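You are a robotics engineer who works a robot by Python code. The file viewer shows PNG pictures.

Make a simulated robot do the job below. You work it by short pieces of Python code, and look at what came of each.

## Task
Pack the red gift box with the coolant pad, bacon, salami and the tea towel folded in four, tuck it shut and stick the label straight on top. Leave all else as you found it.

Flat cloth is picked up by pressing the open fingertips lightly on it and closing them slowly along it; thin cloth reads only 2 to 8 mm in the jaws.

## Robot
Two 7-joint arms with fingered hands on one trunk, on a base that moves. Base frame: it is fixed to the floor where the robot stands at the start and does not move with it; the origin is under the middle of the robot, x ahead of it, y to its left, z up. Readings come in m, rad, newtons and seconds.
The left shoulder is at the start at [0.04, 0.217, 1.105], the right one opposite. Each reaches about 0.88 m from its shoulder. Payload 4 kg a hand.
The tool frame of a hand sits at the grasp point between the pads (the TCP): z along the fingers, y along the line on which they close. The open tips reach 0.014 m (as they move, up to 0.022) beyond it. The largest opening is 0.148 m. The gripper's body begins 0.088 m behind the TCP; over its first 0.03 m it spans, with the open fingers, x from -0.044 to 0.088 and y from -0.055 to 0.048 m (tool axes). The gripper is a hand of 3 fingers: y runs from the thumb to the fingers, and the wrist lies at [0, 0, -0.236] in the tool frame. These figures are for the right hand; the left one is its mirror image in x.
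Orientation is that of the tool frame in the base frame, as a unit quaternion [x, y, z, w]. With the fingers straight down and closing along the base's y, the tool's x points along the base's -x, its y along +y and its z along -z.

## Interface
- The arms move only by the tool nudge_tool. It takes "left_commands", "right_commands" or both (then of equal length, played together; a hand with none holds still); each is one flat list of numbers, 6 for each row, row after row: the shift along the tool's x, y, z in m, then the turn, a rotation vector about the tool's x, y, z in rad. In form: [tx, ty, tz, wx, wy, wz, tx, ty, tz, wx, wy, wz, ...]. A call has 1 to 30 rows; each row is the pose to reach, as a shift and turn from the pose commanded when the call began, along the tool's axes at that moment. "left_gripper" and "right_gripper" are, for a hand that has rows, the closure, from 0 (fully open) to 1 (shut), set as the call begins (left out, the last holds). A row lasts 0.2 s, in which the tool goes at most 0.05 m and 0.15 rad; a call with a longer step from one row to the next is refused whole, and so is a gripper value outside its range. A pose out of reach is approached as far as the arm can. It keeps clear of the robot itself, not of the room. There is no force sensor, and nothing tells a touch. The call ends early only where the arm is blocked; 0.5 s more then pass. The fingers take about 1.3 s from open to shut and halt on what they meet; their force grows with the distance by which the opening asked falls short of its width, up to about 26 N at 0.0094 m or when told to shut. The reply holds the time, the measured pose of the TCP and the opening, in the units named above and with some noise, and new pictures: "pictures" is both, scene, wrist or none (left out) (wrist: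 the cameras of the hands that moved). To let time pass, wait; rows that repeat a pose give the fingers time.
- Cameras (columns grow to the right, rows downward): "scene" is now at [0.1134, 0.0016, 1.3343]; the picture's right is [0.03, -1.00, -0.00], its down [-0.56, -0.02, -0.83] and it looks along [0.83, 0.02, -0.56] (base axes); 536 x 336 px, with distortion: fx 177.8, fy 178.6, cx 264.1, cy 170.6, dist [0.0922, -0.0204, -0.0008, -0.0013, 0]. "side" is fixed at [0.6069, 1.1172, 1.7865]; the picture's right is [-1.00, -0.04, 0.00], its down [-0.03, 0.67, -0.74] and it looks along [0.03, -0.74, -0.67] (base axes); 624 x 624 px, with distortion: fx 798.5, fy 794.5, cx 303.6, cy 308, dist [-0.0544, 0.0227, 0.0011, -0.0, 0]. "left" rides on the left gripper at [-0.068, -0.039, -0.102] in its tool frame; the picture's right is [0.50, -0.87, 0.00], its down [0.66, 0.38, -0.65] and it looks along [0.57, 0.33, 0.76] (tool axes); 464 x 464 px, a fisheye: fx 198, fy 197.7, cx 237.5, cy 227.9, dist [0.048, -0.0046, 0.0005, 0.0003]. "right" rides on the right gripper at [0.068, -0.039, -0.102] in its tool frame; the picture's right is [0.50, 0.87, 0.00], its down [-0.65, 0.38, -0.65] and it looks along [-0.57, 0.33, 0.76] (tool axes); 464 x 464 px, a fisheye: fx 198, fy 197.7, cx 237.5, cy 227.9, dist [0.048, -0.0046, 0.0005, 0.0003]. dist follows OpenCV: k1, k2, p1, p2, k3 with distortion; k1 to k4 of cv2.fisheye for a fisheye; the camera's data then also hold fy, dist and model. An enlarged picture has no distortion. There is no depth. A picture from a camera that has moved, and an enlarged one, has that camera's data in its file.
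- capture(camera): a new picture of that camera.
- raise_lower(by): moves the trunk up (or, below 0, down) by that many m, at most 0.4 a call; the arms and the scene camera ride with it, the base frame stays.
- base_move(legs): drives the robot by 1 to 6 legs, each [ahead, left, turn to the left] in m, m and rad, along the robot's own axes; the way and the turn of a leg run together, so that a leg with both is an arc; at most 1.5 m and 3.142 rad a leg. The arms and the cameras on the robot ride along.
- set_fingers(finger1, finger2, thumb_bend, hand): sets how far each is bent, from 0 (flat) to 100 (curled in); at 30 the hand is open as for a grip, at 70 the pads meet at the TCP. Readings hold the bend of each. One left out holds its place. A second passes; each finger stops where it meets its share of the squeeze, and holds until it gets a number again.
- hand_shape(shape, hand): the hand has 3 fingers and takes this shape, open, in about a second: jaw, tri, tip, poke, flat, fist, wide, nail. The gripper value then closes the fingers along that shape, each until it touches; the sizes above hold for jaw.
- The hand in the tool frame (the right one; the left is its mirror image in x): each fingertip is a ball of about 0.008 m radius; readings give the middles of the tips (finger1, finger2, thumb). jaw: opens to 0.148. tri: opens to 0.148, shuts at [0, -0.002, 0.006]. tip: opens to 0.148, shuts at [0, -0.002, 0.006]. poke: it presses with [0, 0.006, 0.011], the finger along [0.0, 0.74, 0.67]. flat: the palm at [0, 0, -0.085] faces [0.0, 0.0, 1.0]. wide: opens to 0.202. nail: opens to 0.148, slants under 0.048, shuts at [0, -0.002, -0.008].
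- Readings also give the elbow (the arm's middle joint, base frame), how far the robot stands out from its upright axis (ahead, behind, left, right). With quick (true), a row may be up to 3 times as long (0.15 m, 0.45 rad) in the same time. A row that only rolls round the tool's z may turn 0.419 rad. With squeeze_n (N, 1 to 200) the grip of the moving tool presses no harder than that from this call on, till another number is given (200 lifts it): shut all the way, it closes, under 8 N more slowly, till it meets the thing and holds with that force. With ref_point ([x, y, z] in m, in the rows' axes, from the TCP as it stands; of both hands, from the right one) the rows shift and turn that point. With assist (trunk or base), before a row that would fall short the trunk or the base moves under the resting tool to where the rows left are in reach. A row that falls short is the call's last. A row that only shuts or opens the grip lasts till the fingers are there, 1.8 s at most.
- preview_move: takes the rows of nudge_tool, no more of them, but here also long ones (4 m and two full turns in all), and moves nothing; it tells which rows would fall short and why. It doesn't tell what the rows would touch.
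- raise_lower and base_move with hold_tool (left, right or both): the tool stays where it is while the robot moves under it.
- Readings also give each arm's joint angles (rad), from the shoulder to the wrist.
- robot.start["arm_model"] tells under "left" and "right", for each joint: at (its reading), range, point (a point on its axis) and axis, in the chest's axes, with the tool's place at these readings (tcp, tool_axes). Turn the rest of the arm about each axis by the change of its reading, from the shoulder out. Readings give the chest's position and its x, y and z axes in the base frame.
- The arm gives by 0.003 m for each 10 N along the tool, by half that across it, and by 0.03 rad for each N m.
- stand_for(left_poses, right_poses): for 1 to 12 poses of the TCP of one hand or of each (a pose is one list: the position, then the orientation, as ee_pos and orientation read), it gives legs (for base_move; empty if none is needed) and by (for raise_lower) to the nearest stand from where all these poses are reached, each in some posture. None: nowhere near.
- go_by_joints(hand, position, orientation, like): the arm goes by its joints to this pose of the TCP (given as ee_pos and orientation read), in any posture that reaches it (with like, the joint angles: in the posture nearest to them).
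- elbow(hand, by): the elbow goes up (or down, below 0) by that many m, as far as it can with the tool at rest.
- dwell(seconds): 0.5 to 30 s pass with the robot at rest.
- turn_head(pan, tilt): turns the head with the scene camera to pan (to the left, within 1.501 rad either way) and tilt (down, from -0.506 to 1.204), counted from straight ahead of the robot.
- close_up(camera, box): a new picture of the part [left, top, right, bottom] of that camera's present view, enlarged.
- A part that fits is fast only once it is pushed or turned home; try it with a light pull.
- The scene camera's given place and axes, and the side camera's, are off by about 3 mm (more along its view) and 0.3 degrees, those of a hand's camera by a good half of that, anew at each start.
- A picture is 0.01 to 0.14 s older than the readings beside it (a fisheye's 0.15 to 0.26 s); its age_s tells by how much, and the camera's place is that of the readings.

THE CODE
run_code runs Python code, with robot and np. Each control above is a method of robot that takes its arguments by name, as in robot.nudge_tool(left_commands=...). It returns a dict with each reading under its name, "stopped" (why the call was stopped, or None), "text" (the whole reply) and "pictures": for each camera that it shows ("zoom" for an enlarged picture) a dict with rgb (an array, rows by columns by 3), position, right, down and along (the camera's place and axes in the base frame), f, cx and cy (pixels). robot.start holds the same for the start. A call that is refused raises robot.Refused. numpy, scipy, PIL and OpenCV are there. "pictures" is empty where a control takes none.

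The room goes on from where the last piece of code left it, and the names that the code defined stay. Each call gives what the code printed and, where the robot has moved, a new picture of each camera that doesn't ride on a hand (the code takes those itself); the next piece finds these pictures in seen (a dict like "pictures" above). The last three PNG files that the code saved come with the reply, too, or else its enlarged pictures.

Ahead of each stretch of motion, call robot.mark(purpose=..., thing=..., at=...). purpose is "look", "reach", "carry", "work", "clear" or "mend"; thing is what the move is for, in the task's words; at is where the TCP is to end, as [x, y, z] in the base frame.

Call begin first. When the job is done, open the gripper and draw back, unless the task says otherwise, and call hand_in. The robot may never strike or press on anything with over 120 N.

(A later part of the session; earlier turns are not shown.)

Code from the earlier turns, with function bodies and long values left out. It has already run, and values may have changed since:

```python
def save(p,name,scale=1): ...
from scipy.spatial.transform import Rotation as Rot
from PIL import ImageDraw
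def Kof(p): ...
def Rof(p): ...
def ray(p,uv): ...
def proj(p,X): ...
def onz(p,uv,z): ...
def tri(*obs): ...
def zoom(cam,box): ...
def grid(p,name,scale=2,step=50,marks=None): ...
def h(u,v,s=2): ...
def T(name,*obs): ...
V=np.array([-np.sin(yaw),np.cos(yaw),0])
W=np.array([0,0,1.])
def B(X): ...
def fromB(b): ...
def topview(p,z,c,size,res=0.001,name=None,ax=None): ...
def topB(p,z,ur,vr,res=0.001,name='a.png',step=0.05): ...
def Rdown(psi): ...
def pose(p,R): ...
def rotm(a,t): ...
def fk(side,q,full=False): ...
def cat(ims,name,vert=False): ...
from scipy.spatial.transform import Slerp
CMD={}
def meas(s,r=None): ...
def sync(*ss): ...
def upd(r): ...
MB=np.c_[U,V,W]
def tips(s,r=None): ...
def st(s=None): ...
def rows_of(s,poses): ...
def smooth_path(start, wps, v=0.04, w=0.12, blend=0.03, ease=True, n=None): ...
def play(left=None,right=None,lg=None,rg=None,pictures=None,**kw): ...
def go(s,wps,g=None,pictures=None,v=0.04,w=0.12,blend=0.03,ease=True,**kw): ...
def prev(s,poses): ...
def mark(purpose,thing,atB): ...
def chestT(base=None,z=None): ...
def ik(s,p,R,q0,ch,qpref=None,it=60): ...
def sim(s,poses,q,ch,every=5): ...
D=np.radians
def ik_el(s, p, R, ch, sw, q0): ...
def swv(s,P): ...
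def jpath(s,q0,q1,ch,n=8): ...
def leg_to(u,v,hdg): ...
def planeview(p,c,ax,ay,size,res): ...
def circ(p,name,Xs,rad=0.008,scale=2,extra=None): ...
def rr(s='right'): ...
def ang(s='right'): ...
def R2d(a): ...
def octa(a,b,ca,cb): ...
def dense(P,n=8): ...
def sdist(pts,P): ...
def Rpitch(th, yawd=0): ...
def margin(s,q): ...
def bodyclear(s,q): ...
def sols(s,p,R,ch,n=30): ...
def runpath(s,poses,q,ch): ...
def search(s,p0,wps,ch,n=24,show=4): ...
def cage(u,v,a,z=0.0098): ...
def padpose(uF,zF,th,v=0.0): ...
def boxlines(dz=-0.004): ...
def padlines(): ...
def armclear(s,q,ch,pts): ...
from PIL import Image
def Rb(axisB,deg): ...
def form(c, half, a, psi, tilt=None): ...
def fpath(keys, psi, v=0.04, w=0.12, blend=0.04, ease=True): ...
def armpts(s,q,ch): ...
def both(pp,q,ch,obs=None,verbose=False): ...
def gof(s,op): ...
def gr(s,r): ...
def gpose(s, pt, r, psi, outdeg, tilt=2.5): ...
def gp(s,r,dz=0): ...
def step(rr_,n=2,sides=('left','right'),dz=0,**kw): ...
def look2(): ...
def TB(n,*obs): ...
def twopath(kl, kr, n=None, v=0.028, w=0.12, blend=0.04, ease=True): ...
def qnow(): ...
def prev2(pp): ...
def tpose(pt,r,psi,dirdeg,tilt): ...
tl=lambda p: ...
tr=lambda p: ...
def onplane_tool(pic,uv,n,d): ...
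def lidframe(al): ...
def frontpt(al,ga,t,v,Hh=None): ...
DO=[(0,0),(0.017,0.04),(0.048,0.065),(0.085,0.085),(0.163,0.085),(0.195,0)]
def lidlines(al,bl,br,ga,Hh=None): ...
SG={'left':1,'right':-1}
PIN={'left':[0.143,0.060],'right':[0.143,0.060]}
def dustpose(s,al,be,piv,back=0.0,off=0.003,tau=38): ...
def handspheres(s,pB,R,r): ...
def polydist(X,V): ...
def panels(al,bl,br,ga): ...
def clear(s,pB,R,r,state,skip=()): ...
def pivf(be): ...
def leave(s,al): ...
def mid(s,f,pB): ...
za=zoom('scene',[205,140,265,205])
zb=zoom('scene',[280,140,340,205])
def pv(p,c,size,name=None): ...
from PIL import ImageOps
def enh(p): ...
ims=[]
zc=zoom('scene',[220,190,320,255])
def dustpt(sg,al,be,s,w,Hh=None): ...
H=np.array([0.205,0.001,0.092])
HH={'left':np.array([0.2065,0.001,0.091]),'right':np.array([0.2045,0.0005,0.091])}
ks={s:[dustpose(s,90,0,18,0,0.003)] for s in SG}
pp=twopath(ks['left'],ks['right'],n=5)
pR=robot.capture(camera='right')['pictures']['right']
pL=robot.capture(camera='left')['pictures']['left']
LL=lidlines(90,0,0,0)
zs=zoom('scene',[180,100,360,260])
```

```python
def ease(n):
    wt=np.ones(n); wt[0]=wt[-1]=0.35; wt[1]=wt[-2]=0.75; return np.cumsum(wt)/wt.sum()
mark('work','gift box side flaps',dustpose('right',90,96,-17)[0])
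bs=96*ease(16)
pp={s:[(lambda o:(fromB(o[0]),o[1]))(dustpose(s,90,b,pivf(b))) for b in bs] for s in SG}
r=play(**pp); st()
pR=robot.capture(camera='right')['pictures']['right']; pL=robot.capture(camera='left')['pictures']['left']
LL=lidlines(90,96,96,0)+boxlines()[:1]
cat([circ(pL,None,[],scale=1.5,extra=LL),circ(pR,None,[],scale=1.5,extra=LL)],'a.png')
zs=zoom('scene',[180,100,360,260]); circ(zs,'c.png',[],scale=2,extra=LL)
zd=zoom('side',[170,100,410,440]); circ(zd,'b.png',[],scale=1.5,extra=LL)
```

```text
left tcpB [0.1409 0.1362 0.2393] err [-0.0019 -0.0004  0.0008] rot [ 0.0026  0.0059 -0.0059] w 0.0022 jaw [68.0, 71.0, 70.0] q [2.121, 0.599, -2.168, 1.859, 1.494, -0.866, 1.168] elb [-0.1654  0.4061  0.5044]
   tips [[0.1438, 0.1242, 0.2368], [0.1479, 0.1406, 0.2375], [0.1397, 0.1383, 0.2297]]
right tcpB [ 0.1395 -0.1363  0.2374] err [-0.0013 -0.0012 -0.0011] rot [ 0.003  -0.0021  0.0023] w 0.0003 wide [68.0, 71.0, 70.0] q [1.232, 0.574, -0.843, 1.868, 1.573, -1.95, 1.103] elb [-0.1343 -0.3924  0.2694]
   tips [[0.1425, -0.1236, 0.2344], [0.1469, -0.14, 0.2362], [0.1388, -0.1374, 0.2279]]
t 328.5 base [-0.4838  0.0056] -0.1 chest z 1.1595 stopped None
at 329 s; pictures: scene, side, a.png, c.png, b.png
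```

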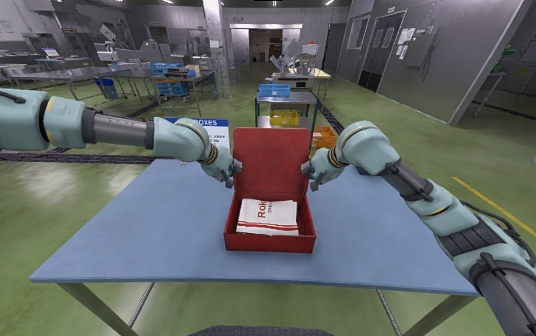

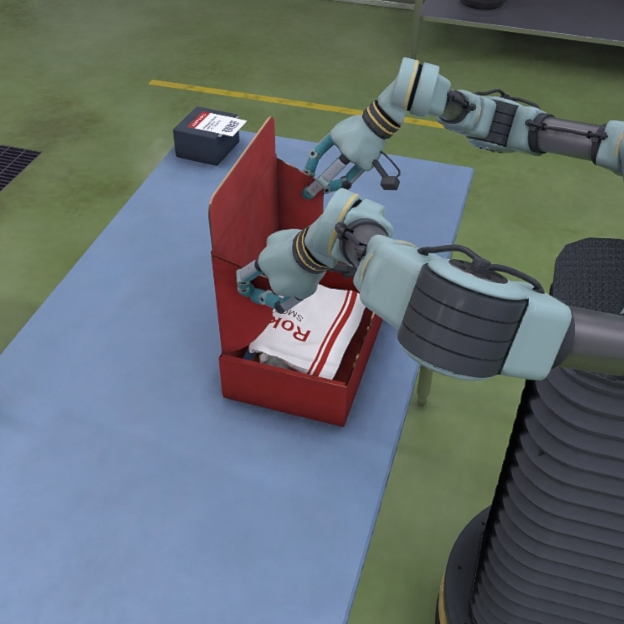

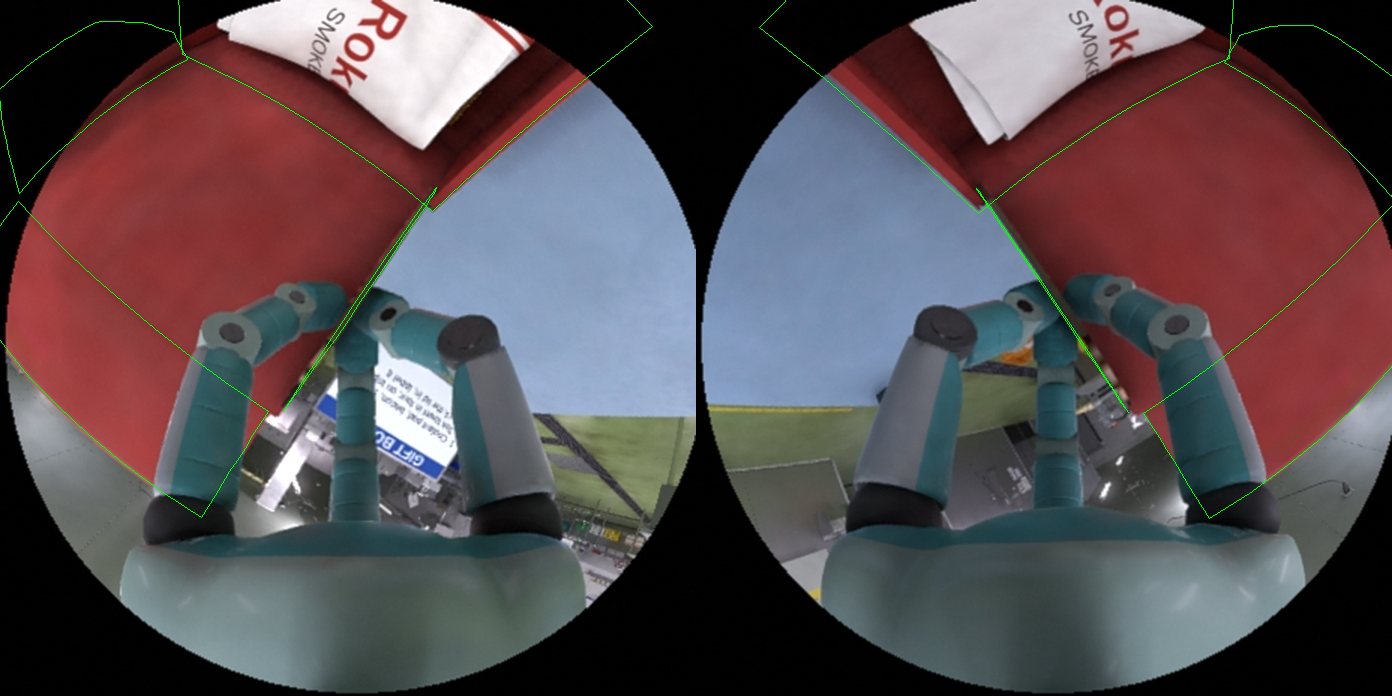

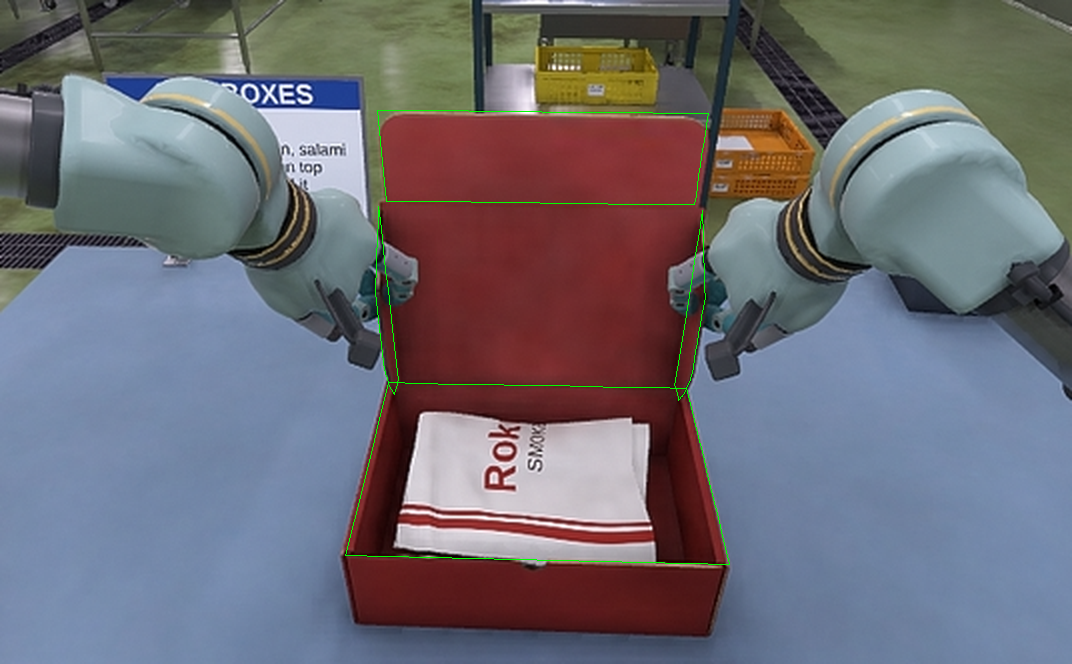

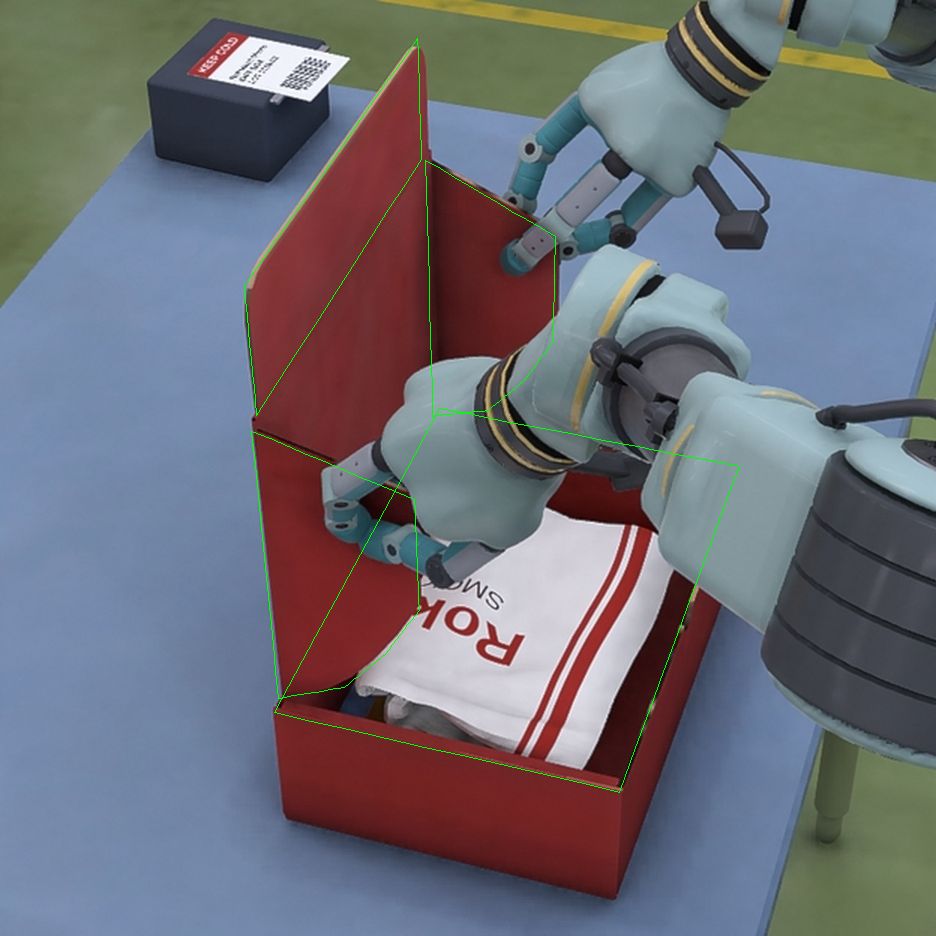

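```python
for s in SG: HH[s]=HH[s]-[0.003,0,0]; PIN[s]=[0.143,0.057]
H=H-[0.003,0,0]
mark('work','gift box lid',dustpose('right',46,95,-17)[0])
f=ease(12)
pp={s:[(lambda o:(fromB(o[0]),o[1]))(dustpose(s,90-44*x,96-x,-17)) for x in f] for s in SG}
prev2(pp)
r=play(**pp); st()
pR=robot.capture(camera='right')['pictures']['right']; pL=robot.capture(camera='left')['pictures']['left']
LL=lidlines(46,95,95,0)
cat([circ(pL,None,[],scale=1.5,extra=None),circ(pR,None,[],scale=1.5,extra=None)],'a.png')
zs=zoom('scene',[180,130,360,290]); circ(zs,'c.png',[],scale=2,extra=LL)
zd=zoom('side',[190,160,430,440]); circ(zd,'b.png',[],scale=1.5,extra=LL)
```

```text
['every row is in reach', 'left fingertips at the last pose, as now bent (base frame): [[0.632, 0.269, 0.959], [0.639, 0.284, 0.964], [0.638, 0.282, 0.952]]', 'right fingertips at the last pose, as now bent (base frame): [[0.566, 0.03, 0.958], [0.565, 0.013, 0.962], [0.564, 0.016, 0.951]]']
left tcpB [0.0553 0.1387 0.1569] err [-0.002   0.0007  0.002 ] rot [-0.0049  0.0036 -0.0073] w 0.0018 jaw [68.0, 70.0, 70.0] q [1.443, 0.726, -2.145, 2.328, 0.066, -1.766, 2.077] elb [-0.1584  0.4452  0.3035]
   tips [[0.0583, 0.1264, 0.1572], [0.0637, 0.1429, 0.1611], [0.0594, 0.1403, 0.1507]]
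right tcpB [ 0.0529 -0.1371  0.1563] err [-0.0024 -0.0007  0.0014] rot [ 0.0004 -0.0052  0.0024] w 0.0003 wide [68.0, 71.0, 70.0] q [0.469, 0.721, -0.887, 2.334, -0.003, -1.232, 1.012] elb [-0.2966 -0.4346  0.107 ]
   tips [[0.0567, -0.1236, 0.1574], [0.06, -0.1409, 0.1611], [0.059, -0.1382, 0.149]]
t 331.4 base [-0.4839  0.0056] -0.1 chest z 1.1621 stopped None
at 331 s; pictures: scene, side, a.png, c.png, b.png
```

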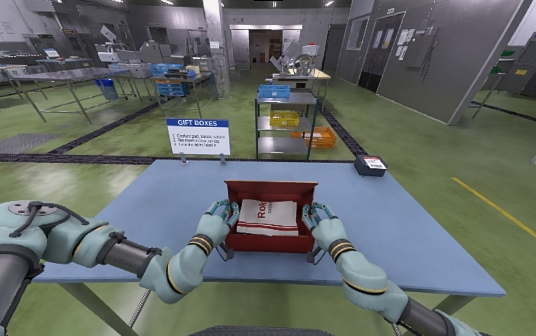

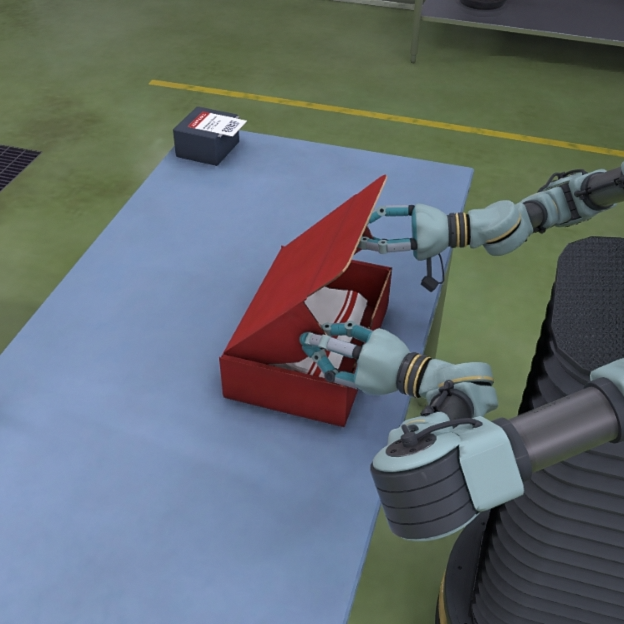

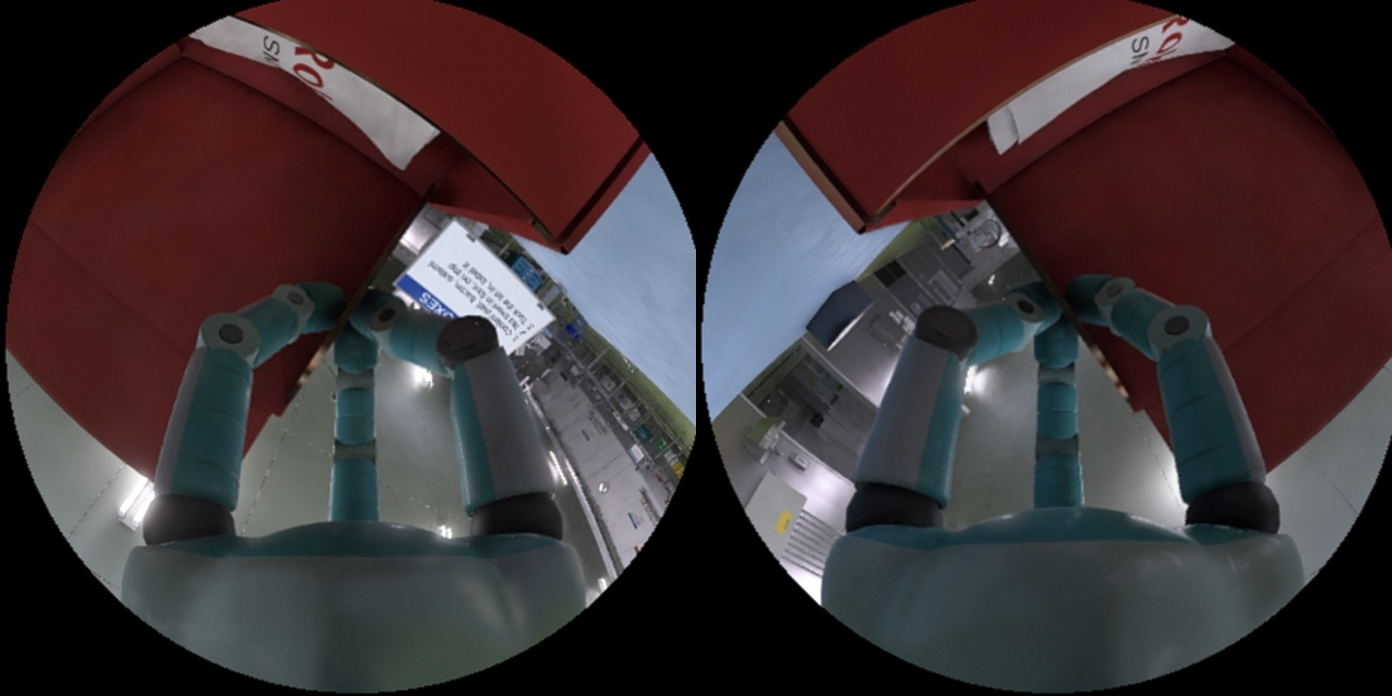

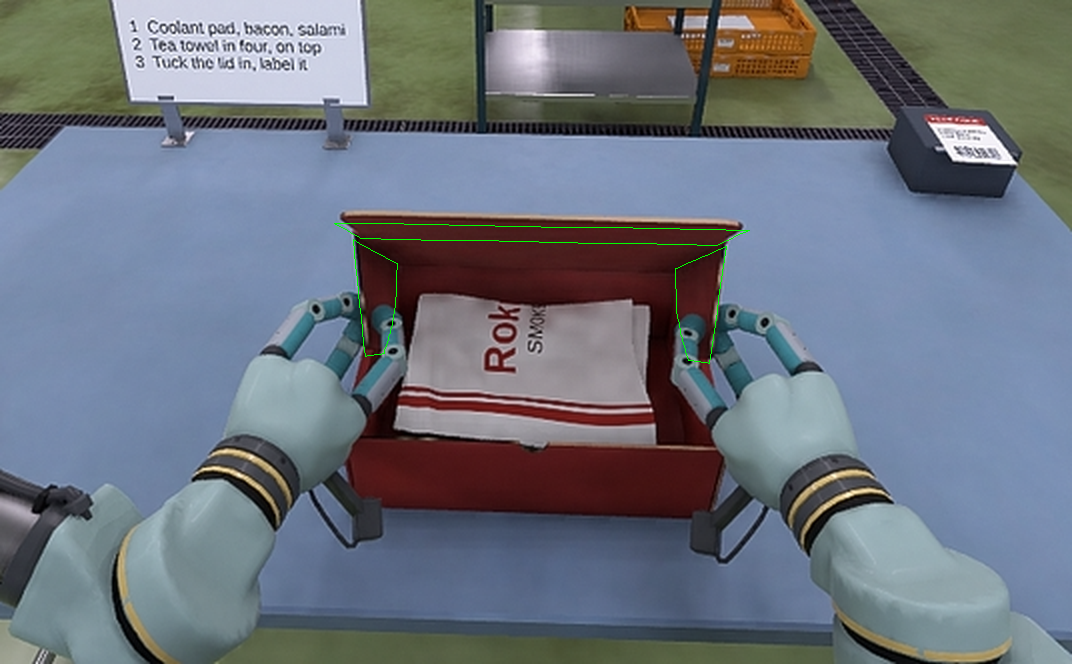

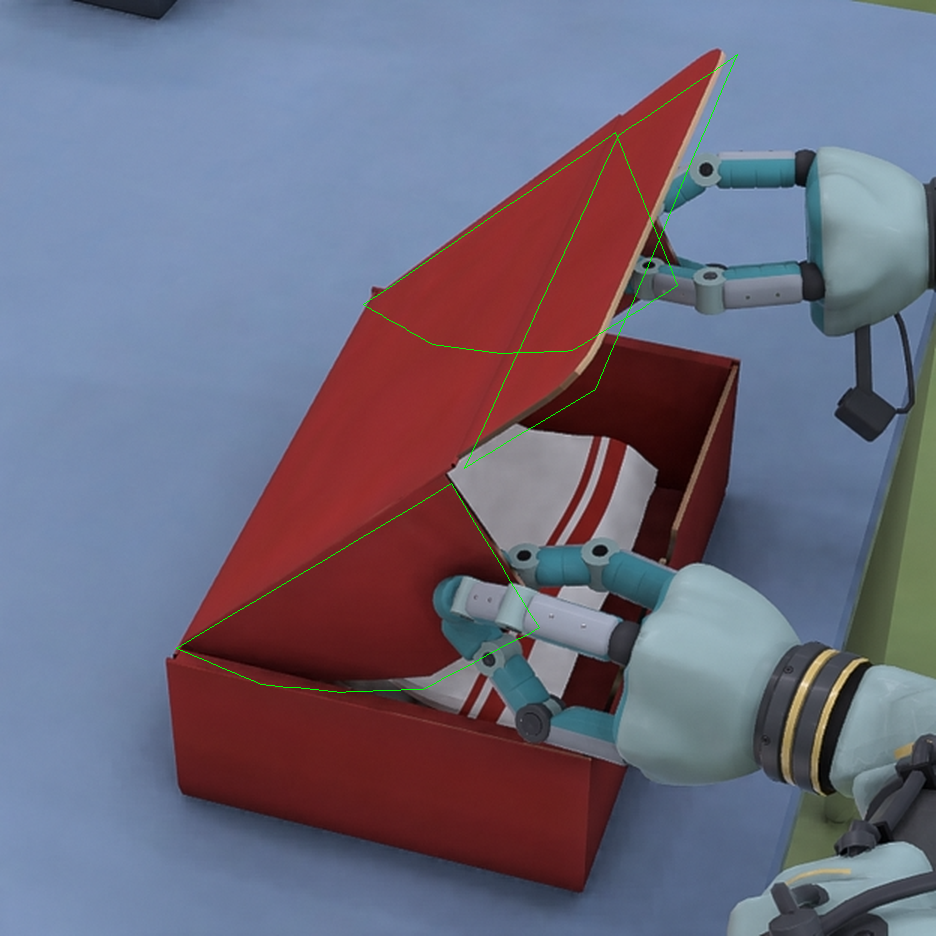

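```python
zd=zoom('side',[210,280,370,430]); save(zd,'a.png',1.6)
zd3=zoom('side',[270,165,400,300]); save(zd3,'b.png',1.6)
zs=zoom('scene',[215,170,325,260]); save(zs,'c.png',2)
```

```text
at 331 s; pictures: a.png, b.png, c.png
```

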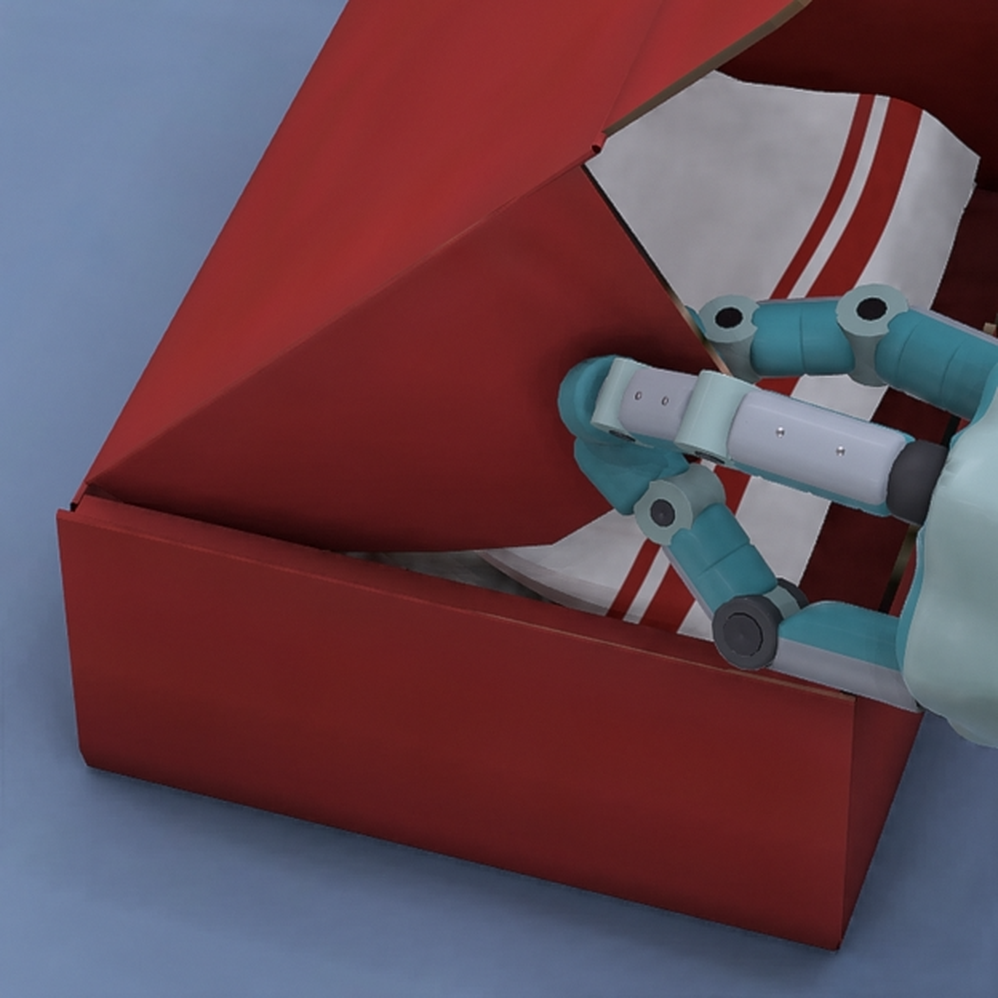

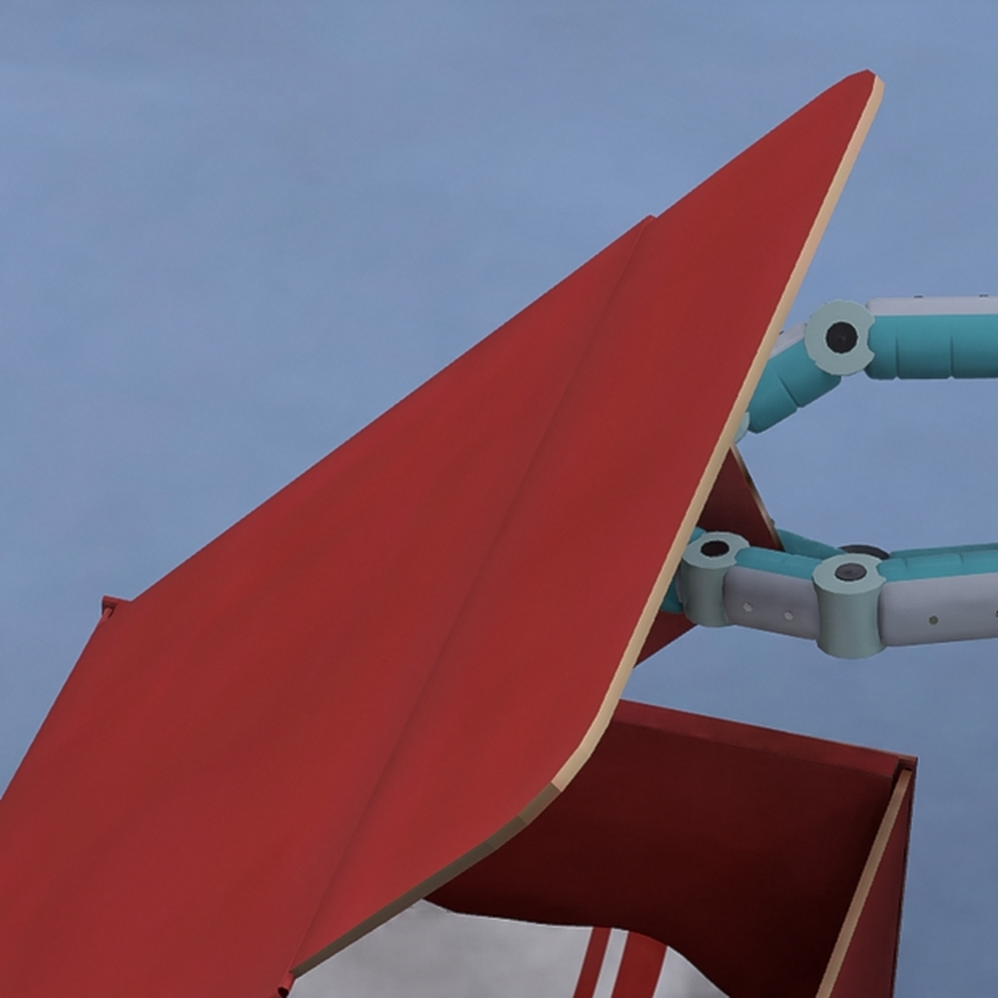

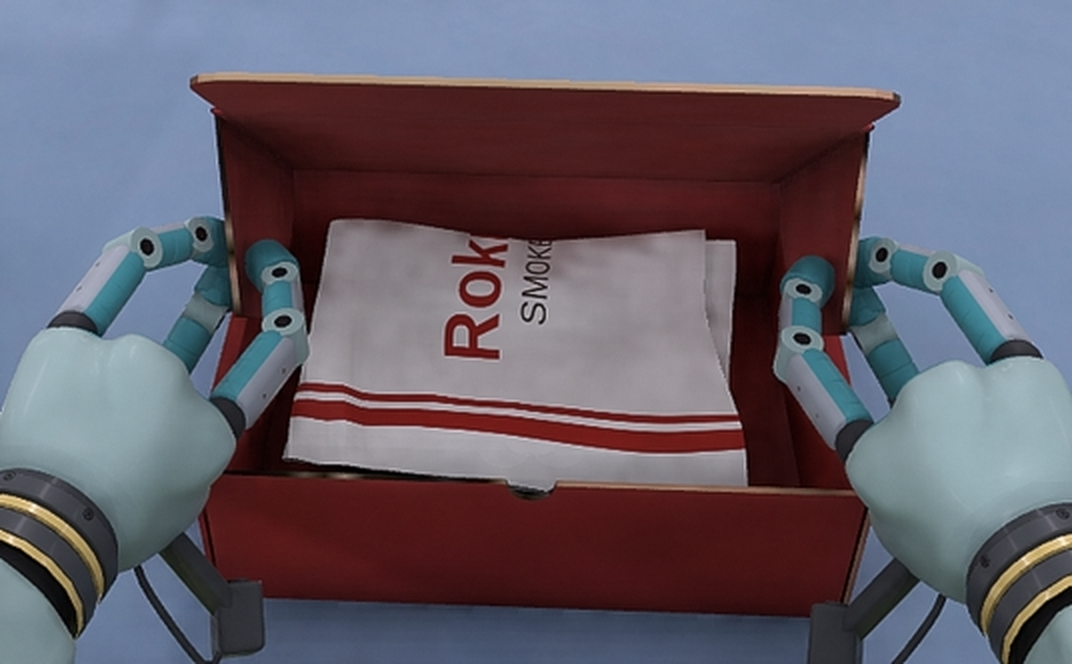

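```python
cl=TB('crease L',(zd,h(597,148,1.6)),(zs,h(213,111)))
cr=TB('crease R',(zd3,h(651,219,1.6)),(zs,h(873,124)))
TB('flap tip R',(zd3,h(880,80,1.6)),(zs,h(880,93)))
TB('flap tip L',(zd3,h(588,752,1.6)),(zs,h(212,77)))
def onv(p,uv,v):
    o,d=ray(p,uv) if isinstance(ray(p,uv),tuple) else (p['position'],ray(p,uv)); o=B(o); d=MB.T@d; return o+d*(v-o[1])/d[1]
print('hinge L',onv(zd,h(80,494,1.6),0.139).round(4),'back top L',onv(zd,h(57,510,1.6),0.149).round(4),'front top L',onv(zd,h(855,696,1.6),0.149).round(4),'front bottom L',onv(zd,h(839,949,1.6),0.149).round(4))
print('dust corner',onv(zd,h(552,544,1.6),0.132).round(4),'dust low',onv(zd,h(420,553,1.6),0.133).round(4))
print('front top R',onv(zd3,h(916,758,1.6),-0.147).round(4))
for c in (cl,cr): print(np.degrees(np.arctan2(c[2]-0.093,0.204-c[0])),np.hypot(c[2]-0.093,0.204-c[0]))
```

```text
crease L [0.0656 0.1363 0.2402] [0.0008, 0.0008]
crease R [ 0.064  -0.1362  0.2411] [0.0011, 0.0011]
flap tip R [ 0.0115 -0.1191  0.2977] [0.0015, 0.0015]
flap tip L [0.0122 0.1191 0.2986] [0.0008, 0.0008]
hinge L [0.2007 0.139  0.092 ] back top L [0.2026 0.149  0.0954] front top L [-0.003   0.149   0.0944] front bottom L [-0.0024  0.149  -0.0005]
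dust corner [0.0786 0.132  0.1048] dust low [0.1127 0.133  0.092 ]
front top R [-0.005  -0.147   0.0952]
46.770637693573136 0.2020522651822812
46.610780104141774 0.20386503881664375
at 331 s; pictures: none, as the robot has not moved
```

```python
H=np.array([0.2005,0.0005,0.092])
for s in SG: PIN[s]=[0.1427,0.060]
HH={'left':np.array([0.2035,0.001,0.090]),'right':np.array([0.2015,0.0005,0.090])}
def frontpt(al,ga,t,v,Hh=None):
    es,ni=lidframe(al); et=np.cos(D(ga))*es+np.sin(D(ga))*ni
    return (H if Hh is None else Hh)+0.201*es+t*et+[0,v,0]
def panels(al,bl,br,ga):
    P={'dustL':[dustpt(1,al,bl,s,w) for s,w in DO],'dustR':[dustpt(-1,al,br,s,w) for s,w in DO],
       'front':[frontpt(al,ga,t,v) for t,v in [(0,-0.133),(0.08,-0.133),(0.08,0.133),(0,0.133)]],
       'lid':[H+[0,-0.138,0],frontpt(al,0,0,-0.138),frontpt(al,0,0,0.138),H+[0,0.138,0]]}
    for nm,v in (('wallL',0.1475),('wallLi',0.1425),('wallR',-0.1465),('wallRi',-0.1405)): P[nm]=[np.array(x) for x in [(-0.003,v,0),(0.202,v,0),(0.202,v,0.093),(-0.003,v,0.093)]]
    P['wallF']=[np.array(x) for x in [(-0.0025,-0.148,0),(-0.0025,0.148,0),(-0.0025,0.148,0.093),(-0.0025,-0.148,0.093)]]
    P['table']=[np.array(x) for x in [(-0.09,-0.67,0),(0.6,-0.67,0),(0.6,0.71,0),(-0.09,0.71,0)]]
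    return P
for s in SG: print(s,'now',B(CMD[s][0]).round(4),dustpose(s,47.6,95,-17,tau=39.6)[0].round(4))
AL=42.5
def leave(s,al,tau=31):
    o=[]
    for b,pv_,out,up in ((0.02,-20,0,0),(0.04,-26,0.0,0),(0.05,-32,0.06,0.015)):
        p_,R_=dustpose(s,al,91,pv_,b,0.007,tau); o.append((p_+[0,SG[s]*out,up],R_))
    return o
for s in SG:
    own='dust'+s[0].upper()
    for ga in (0,70,80,85): print(s,ga,clear(s,*dustpose(s,AL,93,-17,tau=31),0.01,(AL,93,93,ga),skip=[(own,'tip'),(own,'link')]))
    for p_,R_ in leave(s,AL): print('  leave',p_.round(3),clear(s,p_,R_,0.026,(AL,90,90,78)))
RP=0.05; VP=0.035
def pushpose(al,ga,th,extra=0.0,t=None,r=RP):
    es,ni=lidframe(al); no=-(-np.sin(D(ga))*es+np.cos(D(ga))*ni)
    t=0.056-0.0095*D(ga) if t is None else t
    near=frontpt(al,ga,t,VP,HP)+(0.0095+extra)*no
    Tm=rotm([0,1,0],-D(th))
    return near-Tm@np.array([-r/2,0,-0.006]), MB@Tm@MB.T@Rdown(D(300))
HP=H.copy()
def fargap(al,pB,R_,r=RP):
    es,ni=lidframe(al); X=pB+MB.T@R_@np.array([0.866*r,0.5*r,0.006]); return X.round(3),round(float((X-H)@(-ni)-0.0095),4),round(float((X-H)@es),3)
for al,ga,th in [(AL,0,0),(AL,40,0),(AL,78,0),(AL,95,0),(AL,112,0),(35,112,7),(28,112,14),(22,112,20),(18,112,24),(15,105,22)]:
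    p_,R_=pushpose(al,ga,th); print(al,ga,th,p_.round(3),'far',fargap(al,p_,R_),'tip',frontpt(al,ga,0.08,0).round(3),clear('left',p_,R_,RP,(al,90,90,ga)))
```

```text
left now [0.0573 0.138  0.1549] [0.0572 0.1377 0.1556]
right now [ 0.0553 -0.1365  0.1549] [ 0.0552 -0.1362  0.1556]
left 0 {'wallL': (0.014, 'link')}
left 70 {'wallL': (0.014, 'link')}
left 80 {'front': (0.008, 'link'), 'wallL': (0.014, 'link')}
left 85 {'front': (0.004, 'link'), 'wallL': (0.014, 'link')}
  leave [0.033 0.146 0.147] {'dustL': (0.007, 'tip'), 'front': (0.011, 'link')}
  leave [0.013 0.147 0.151] {'dustL': (0.008, 'tip'), 'front': (0.011, 'link')}
  leave [0.004 0.207 0.168] {}
right 0 {'wallR': (0.013, 'link')}
right 70 {'wallR': (0.013, 'link')}
right 80 {'front': (0.009, 'link'), 'wallR': (0.013, 'link')}
right 85 {'front': (0.004, 'link'), 'wallR': (0.013, 'link')}
  leave [ 0.031 -0.145  0.147] {'dustR': (0.007, 'tip'), 'front': (0.011, 'link')}
  leave [ 0.011 -0.145  0.151] {'dustR': (0.009, 'tip'), 'front': (0.011, 'link')}
  leave [ 0.002 -0.206  0.168] {}
42.5 0 0 [0.042 0.036 0.279] far (array([0.092, 0.035, 0.273]), 0.0507, 0.202) tip [-0.007  0.     0.282] {'front': (-0.002, 'tip')}
42.5 40 0 [0.028 0.036 0.245] far (array([0.078, 0.035, 0.239]), 0.0167, 0.19) tip [-0.028  0.     0.231] {'front': (-0.001, 'tip')}
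42.5 78 0 [0.037 0.036 0.217] far (array([0.087, 0.035, 0.211]), 0.001, 0.164) tip [-0.013  0.     0.181] {'front': (-0.002, 'tip'), 'lid': (-0.0, 'tip')}
42.5 95 0 [0.045 0.036 0.208] far (array([0.095, 0.035, 0.202]), 0.0002, 0.152) tip [0.004 0.    0.164] {'front': (-0.001, 'tip'), 'lid': (-0.001, 'tip')}
42.5 112 0 [0.055 0.036 0.202] far (array([0.105, 0.035, 0.196]), 0.0029, 0.14) tip [0.024 0.    0.153] {'front': (-0.001, 'tip'), 'lid': (0.001, 'tip')}
35 112 7 [0.042 0.036 0.182] far (array([0.093, 0.035, 0.182]), 0.0024, 0.14) tip [0.018 0.    0.129] {'front': (-0.001, 'tip'), 'lid': (0.001, 'tip')}
28 112 14 [0.032 0.036 0.162] far (array([0.082, 0.035, 0.168]), 0.0024, 0.14) tip [0.015 0.    0.107] {'front': (-0.001, 'tip'), 'lid': (0.001, 'tip')}
22 112 20 [0.026 0.036 0.144] far (array([0.075, 0.035, 0.156]), 0.0024, 0.14) tip [0.014 0.    0.087] {'front': (-0.002, 'tip'), 'lid': (0.001, 'tip')}
18 112 24 [0.023 0.036 0.132] far (array([0.071, 0.035, 0.147]), 0.0024, 0.14) tip [0.015 0.    0.074] {'front': (-0.001, 'tip'), 'lid': (0.001, 'tip'), 'wallF': (0.013, 'tip')}
15 105 22 [0.018 0.036 0.12 ] far (array([0.066, 0.035, 0.134]), -0.0041, 0.14) tip [0.006 0.    0.064] {'front': (-0.001, 'tip'), 'lid': (-0.006, 'tip'), 'wallF': (0.001, 'tip')}
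at 331 s; pictures: none, as the robot has not moved
```

```python
import inspect
p=zoom('side',[190,160,430,440]); save(p,'a.png',1)
p=zoom('scene',[180,130,360,290]); save(p,'b.png',1)
```

```text
at 331 s; pictures: a.png, b.png
```

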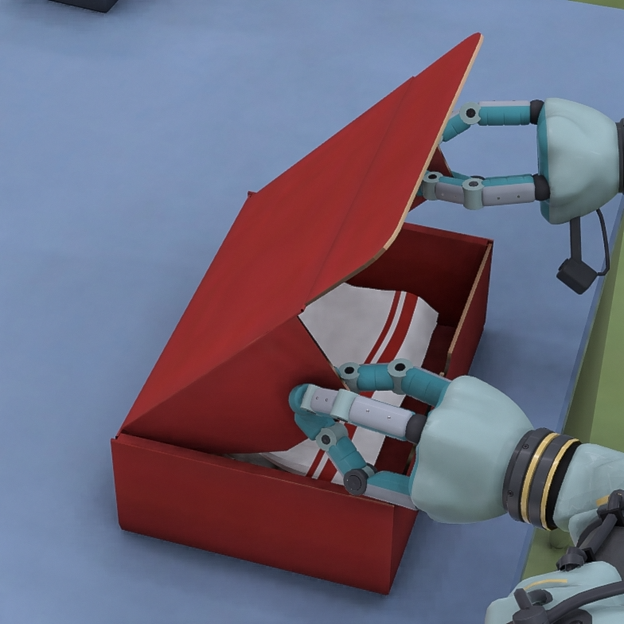

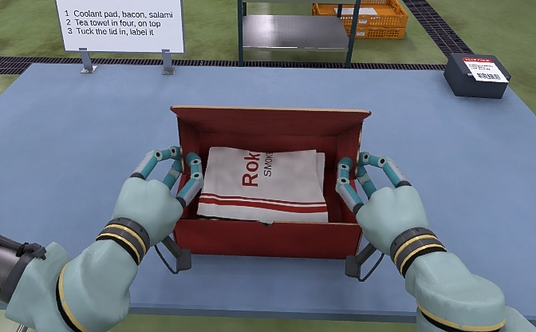

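```python
print(DO,PIN,HH,HP,H,RP,VP,AL)
st()
```

```text
[(0, 0), (0.017, 0.04), (0.048, 0.065), (0.085, 0.085), (0.163, 0.085), (0.195, 0)] {'left': [0.1427, 0.06], 'right': [0.1427, 0.06]} {'left': array([0.2035, 0.001 , 0.09  ]), 'right': array([0.2015, 0.0005, 0.09  ])} [0.2005 0.0005 0.092 ] [0.2005 0.0005 0.092 ] 0.05 0.035 42.5
left tcpB [0.0553 0.1387 0.1569] err [-0.002   0.0007  0.002 ] rot [-0.0049  0.0036 -0.0073] w 0.0018 jaw [68.0, 70.0, 70.0] q [1.443, 0.726, -2.145, 2.328, 0.066, -1.766, 2.077] elb [-0.1584  0.4452  0.3035]
   tips [[0.0583, 0.1264, 0.1572], [0.0637, 0.1429, 0.1611], [0.0594, 0.1403, 0.1507]]
right tcpB [ 0.0529 -0.1371  0.1563] err [-0.0024 -0.0007  0.0014] rot [ 0.0004 -0.0052  0.0024] w 0.0003 wide [68.0, 71.0, 70.0] q [0.469, 0.721, -0.887, 2.334, -0.003, -1.232, 1.012] elb [-0.2966 -0.4346  0.107 ]
   tips [[0.0567, -0.1236, 0.1574], [0.06, -0.1409, 0.1611], [0.059, -0.1382, 0.149]]
t 331.4 base [-0.4839  0.0056] -0.1 chest z 1.1621 stopped None
at 331 s; pictures: none, as the robot has not moved
```

```python
ch=chestT(); q=qnow()
C0={s:CMD[s] for s in CMD}
k1={s:[dustpose(s,45,94,-17,tau=35.3),dustpose(s,AL,93,-17,tau=31)] for s in('left','right')}
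pp1=twopath(k1['left'],k1['right'],n=5)
q1=both(pp1,q,ch)
for s in k1: print(s,k1[s][-1][0].round(4),clear(s,*k1[s][-1],0.0095,(AL,93,93,0)))
Pp,Rp=pushpose(AL,0,0); print(Pp)
lv=leave('left',AL); print([x[0].round(3) for x in lv])
Rv=Rdown(D(300))
def sl(Ra,Rb_,f): return Slerp([0,1],Rot.from_matrix([Ra,Rb_]))([f]).as_matrix()[0]
wl=lv+[(np.array([0.0,0.225,0.24]),sl(lv[-1][1],Rv,0.35)),(np.array([0.015,0.15,0.325]),sl(lv[-1][1],Rv,0.75)),(Pp+[0,0.01,0.035],Rv),(Pp,Rv)]
pl=smooth_path(pp1['left'][-1],wl,v=0.03,w=0.12,blend=0.025)
print(len(pl))
m,j,E,bc,qs=runpath('left',pl,q1['left'],ch); print(m,j,E,bc)
for i,(x,qq) in enumerate(zip(pl,qs)):
    r=0.026 if i<8 else 0.05
    print(i,B(x[0]).round(3),qq.round(2),clear('left',B(x[0]),x[1],r,(AL,91,93,0)))
```

```text
left margin 0.20 jump 0.03 err 0.000 body 0.025 obs -1.000 [ 1.45  0.72 -2.16  2.31  0.06 -1.74  2.07] [ 1.48  0.73 -2.19  2.32  0.07 -1.67  2.05]
   right margin 0.19 jump 0.03 err 0.000 body 0.027 obs -1.000 [ 0.48  0.73 -0.89  2.32  0.   -1.21  1.01] [ 0.49  0.76 -0.9   2.32  0.08 -1.21  0.99]
   arm-arm 0.275
left [0.052  0.14   0.1432] {'dustL': (-0.005, 'tip'), 'wallL': (0.014, 'link')}
right [ 0.05   -0.1385  0.1432] {'dustR': (-0.005, 'tip'), 'wallR': (0.013, 'link')}
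[0.0424 0.0355 0.2786]
[array([0.033, 0.146, 0.147]), array([0.013, 0.147, 0.151]), array([0.004, 0.207, 0.168])]
20
0.0 0.42665293613638827 0.0006884604168443582 0.023299752574583936
0 [0.043 0.143 0.145] [ 1.5   0.76 -2.23  2.34  0.02 -1.63  2.04] {'dustL': (0.005, 'tip'), 'wallL': (0.013, 'link')}
1 [0.025 0.147 0.149] [ 1.55  0.82 -2.3   2.39 -0.1  -1.52  2.02] {'dustL': (0.006, 'tip')}
2 [0.012 0.16  0.155] [ 1.62  0.91 -2.39  2.4  -0.27 -1.35  2.03] {'dustL': (0.011, 'tip')}
3 [0.007 0.186 0.162] [ 1.71  1.02 -2.48  2.39 -0.44 -1.16  2.05] {}
4 [0.004 0.206 0.173] [ 1.84  1.11 -2.55  2.38 -0.52 -0.97  2.03] {}
5 [0.003 0.212 0.189] [ 2.01  1.15 -2.57  2.42 -0.3  -0.8   1.82] {}
6 [0.002 0.216 0.205] [ 2.17  1.16 -2.57  2.44  0.06 -0.67  1.53] {}
7 [0.001 0.22  0.222] [ 2.31  1.14 -2.57  2.43  0.49 -0.61  1.21] {}
8 [0.001 0.222 0.239] [ 2.44  1.09 -2.57  2.39  0.91 -0.59  0.92] {}
9 [0.003 0.211 0.256] [ 2.52  0.96 -2.57  2.33  1.25 -0.59  0.75] {}
10 [0.006 0.196 0.273] [ 2.58  0.81 -2.57  2.25  1.61 -0.59  0.55] {'front': (0.011, 'tip')}
11 [0.009 0.181 0.29 ] [ 2.61  0.68 -2.54  2.15  1.98 -0.66  0.33] {'front': (-0.002, 'tip')}
12 [0.012 0.166 0.307] [ 2.59  0.6  -2.47  2.02  2.27 -0.83  0.21] {'front': (0.011, 'tip')}
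13 [0.016 0.148 0.321] [ 2.56  0.5  -2.41  1.89  2.49 -1.    0.16] {}
14 [0.022 0.123 0.322] [ 2.51  0.39 -2.38  1.76  2.63 -1.13  0.15] {}
15 [0.029 0.096 0.319] [ 2.46  0.28 -2.36  1.62  2.76 -1.25  0.15] {}
16 [0.036 0.068 0.316] [ 2.38  0.17 -2.31  1.46  2.86 -1.42  0.19] {}
17 [0.042 0.046 0.306] [ 2.27  0.13 -2.2   1.33  2.86 -1.6   0.31] {}
18 [0.042 0.038 0.288] [ 2.24  0.11 -2.2   1.33  2.84 -1.57  0.31] {'front': (0.006, 'tip')}
19 [0.042 0.036 0.279] [ 2.23  0.1  -2.21  1.35  2.82 -1.54  0.31] {'front': (-0.002, 'tip')}
at 331 s; pictures: none, as the robot has not moved
```

```python
def push2(al,ga,th,rho,psi,r=0.0433,vp=0.07,extra=0.0,t=None):
    es,ni=lidframe(al); no=-(-np.sin(D(ga))*es+np.cos(D(ga))*ni)
    t=0.056-0.0095*D(ga) if t is None else t
    near=frontpt(al,ga,t,vp,HP)+(0.0095+extra)*no
    Tm=rotm([0,1,0],-D(th))@rotm([1,0,0],-D(rho))
    return near-Tm@np.array([-0.866*r,0.5*r,-0.006]), MB@Tm@MB.T@Rdown(D(psi))
def tipsof(s,pB,R,r):
    return np.array([pB+MB.T@R@np.array([r*np.cos(D(a)),r*np.sin(D(a)),0.006]) for a in (30,150,270)])
lv=leave('left',AL)
print((MB.T@lv[-1][1]).round(2))
for rho in (45,60,75):
  for psi in (90,210,330):
    Pp,Rp=push2(AL,0,0,rho,psi)
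    ang=np.degrees(Rot.from_matrix(lv[-1][1].T@Rp).magnitude())
    wl=lv+[(np.array([0.01,0.235,0.25]),sl(lv[-1][1],Rp,0.5)),(Pp+[0.01,0.09,0.035],Rp),(Pp+[0.01,0.01,0.02],Rp),(Pp,Rp)]
    wl+=[push2(AL,g,0,rho,psi) for g in (20,40,60,78,95,112)]+[push2(a,112,42.5-a,rho,psi) for a in (35,28,22,18)]
    pl=smooth_path(pp1['left'][-1],wl,v=0.03,w=0.12,blend=0.01)
    m,j,E,bc,qs=runpath('left',pl,q1['left'],ch); qs=np.array(qs)
    print(rho,psi,'turn %.0f n %d margin %.2f jump %.2f err %.3f body %.3f travel %.1f'%(ang,len(pl),m,j,E,bc,np.abs(np.diff(qs,axis=0)).sum()),qs[-8].round(2),qs[-1].round(2))
```

```text
[[ 0.54 -0.08  0.84]
 [ 0.75 -0.41 -0.52]
 [ 0.39  0.91 -0.16]]
45 90 turn 174 n 42 margin 0.00 jump 0.26 err 0.001 body 0.023 travel 16.4 [ 1.86  0.67 -1.76  1.6   2.66 -1.13  2.61] [ 1.71  0.78 -1.96  1.99  1.61 -0.45  2.74]
45 210 turn 88 n 29 margin 0.00 jump 0.85 err 0.471 body 0.023 travel 16.1 [ 2.48  0.25 -2.57  1.75 -2.19 -0.95  3.  ] [ 2.03  0.59 -2.46  1.99 -2.69 -0.    2.79]
45 330 turn 79 n 28 margin 0.00 jump 0.78 err 0.158 body 0.023 travel 18.2 [ 1.86  0.67 -1.77  1.6   2.66 -1.13  0.51] [ 1.72  0.78 -1.98  1.99  1.61 -0.44  0.64]
60 90 turn 178 n 42 margin 0.00 jump 0.20 err 0.000 body 0.023 travel 11.5 [ 2.15  0.59 -2.43  1.61 -2.68 -0.9   1.64] [ 1.79  0.77 -2.25  1.87 -2.86 -0.3   0.82]
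60 210 turn 80 n 28 margin 0.00 jump 0.57 err 0.291 body 0.023 travel 12.9 [ 2.32  0.42 -2.57  1.69 -2.14 -1.    3.  ] [ 1.89  0.7  -2.41  1.87 -2.39 -0.36  2.53]
60 330 turn 83 n 28 margin 0.00 jump 0.48 err 0.201 body 0.023 travel 14.2 [ 2.06  0.66 -2.25  1.61 -0.24  0.88  2.42] [ 1.71  0.81 -2.11  1.87 -0.28  0.3   2.09]
75 90 turn 171 n 41 margin 0.00 jump 0.21 err 0.000 body 0.023 travel 10.2 [ 2.04  0.64 -2.45  1.6  -2.33 -1.01  1.34] [ 1.69  0.75 -2.28  1.69 -2.4  -0.74  0.54]
75 210 turn 74 n 27 margin 0.00 jump 0.43 err 0.222 body 0.023 travel 11.4 [ 2.15  0.54 -2.57  1.63 -2.03 -1.13  3.  ] [ 1.8   0.66 -2.49  1.69 -2.12 -0.85  2.48]
75 330 turn 88 n 29 margin 0.00 jump 0.23 err 0.000 body 0.023 travel 10.9 [ 1.83  0.77 -2.06  1.61 -0.12  0.91  2.21] [ 1.44  0.85 -1.86  1.69 -0.16  0.65  1.67]
at 331 s; pictures: none, as the robot has not moved
```

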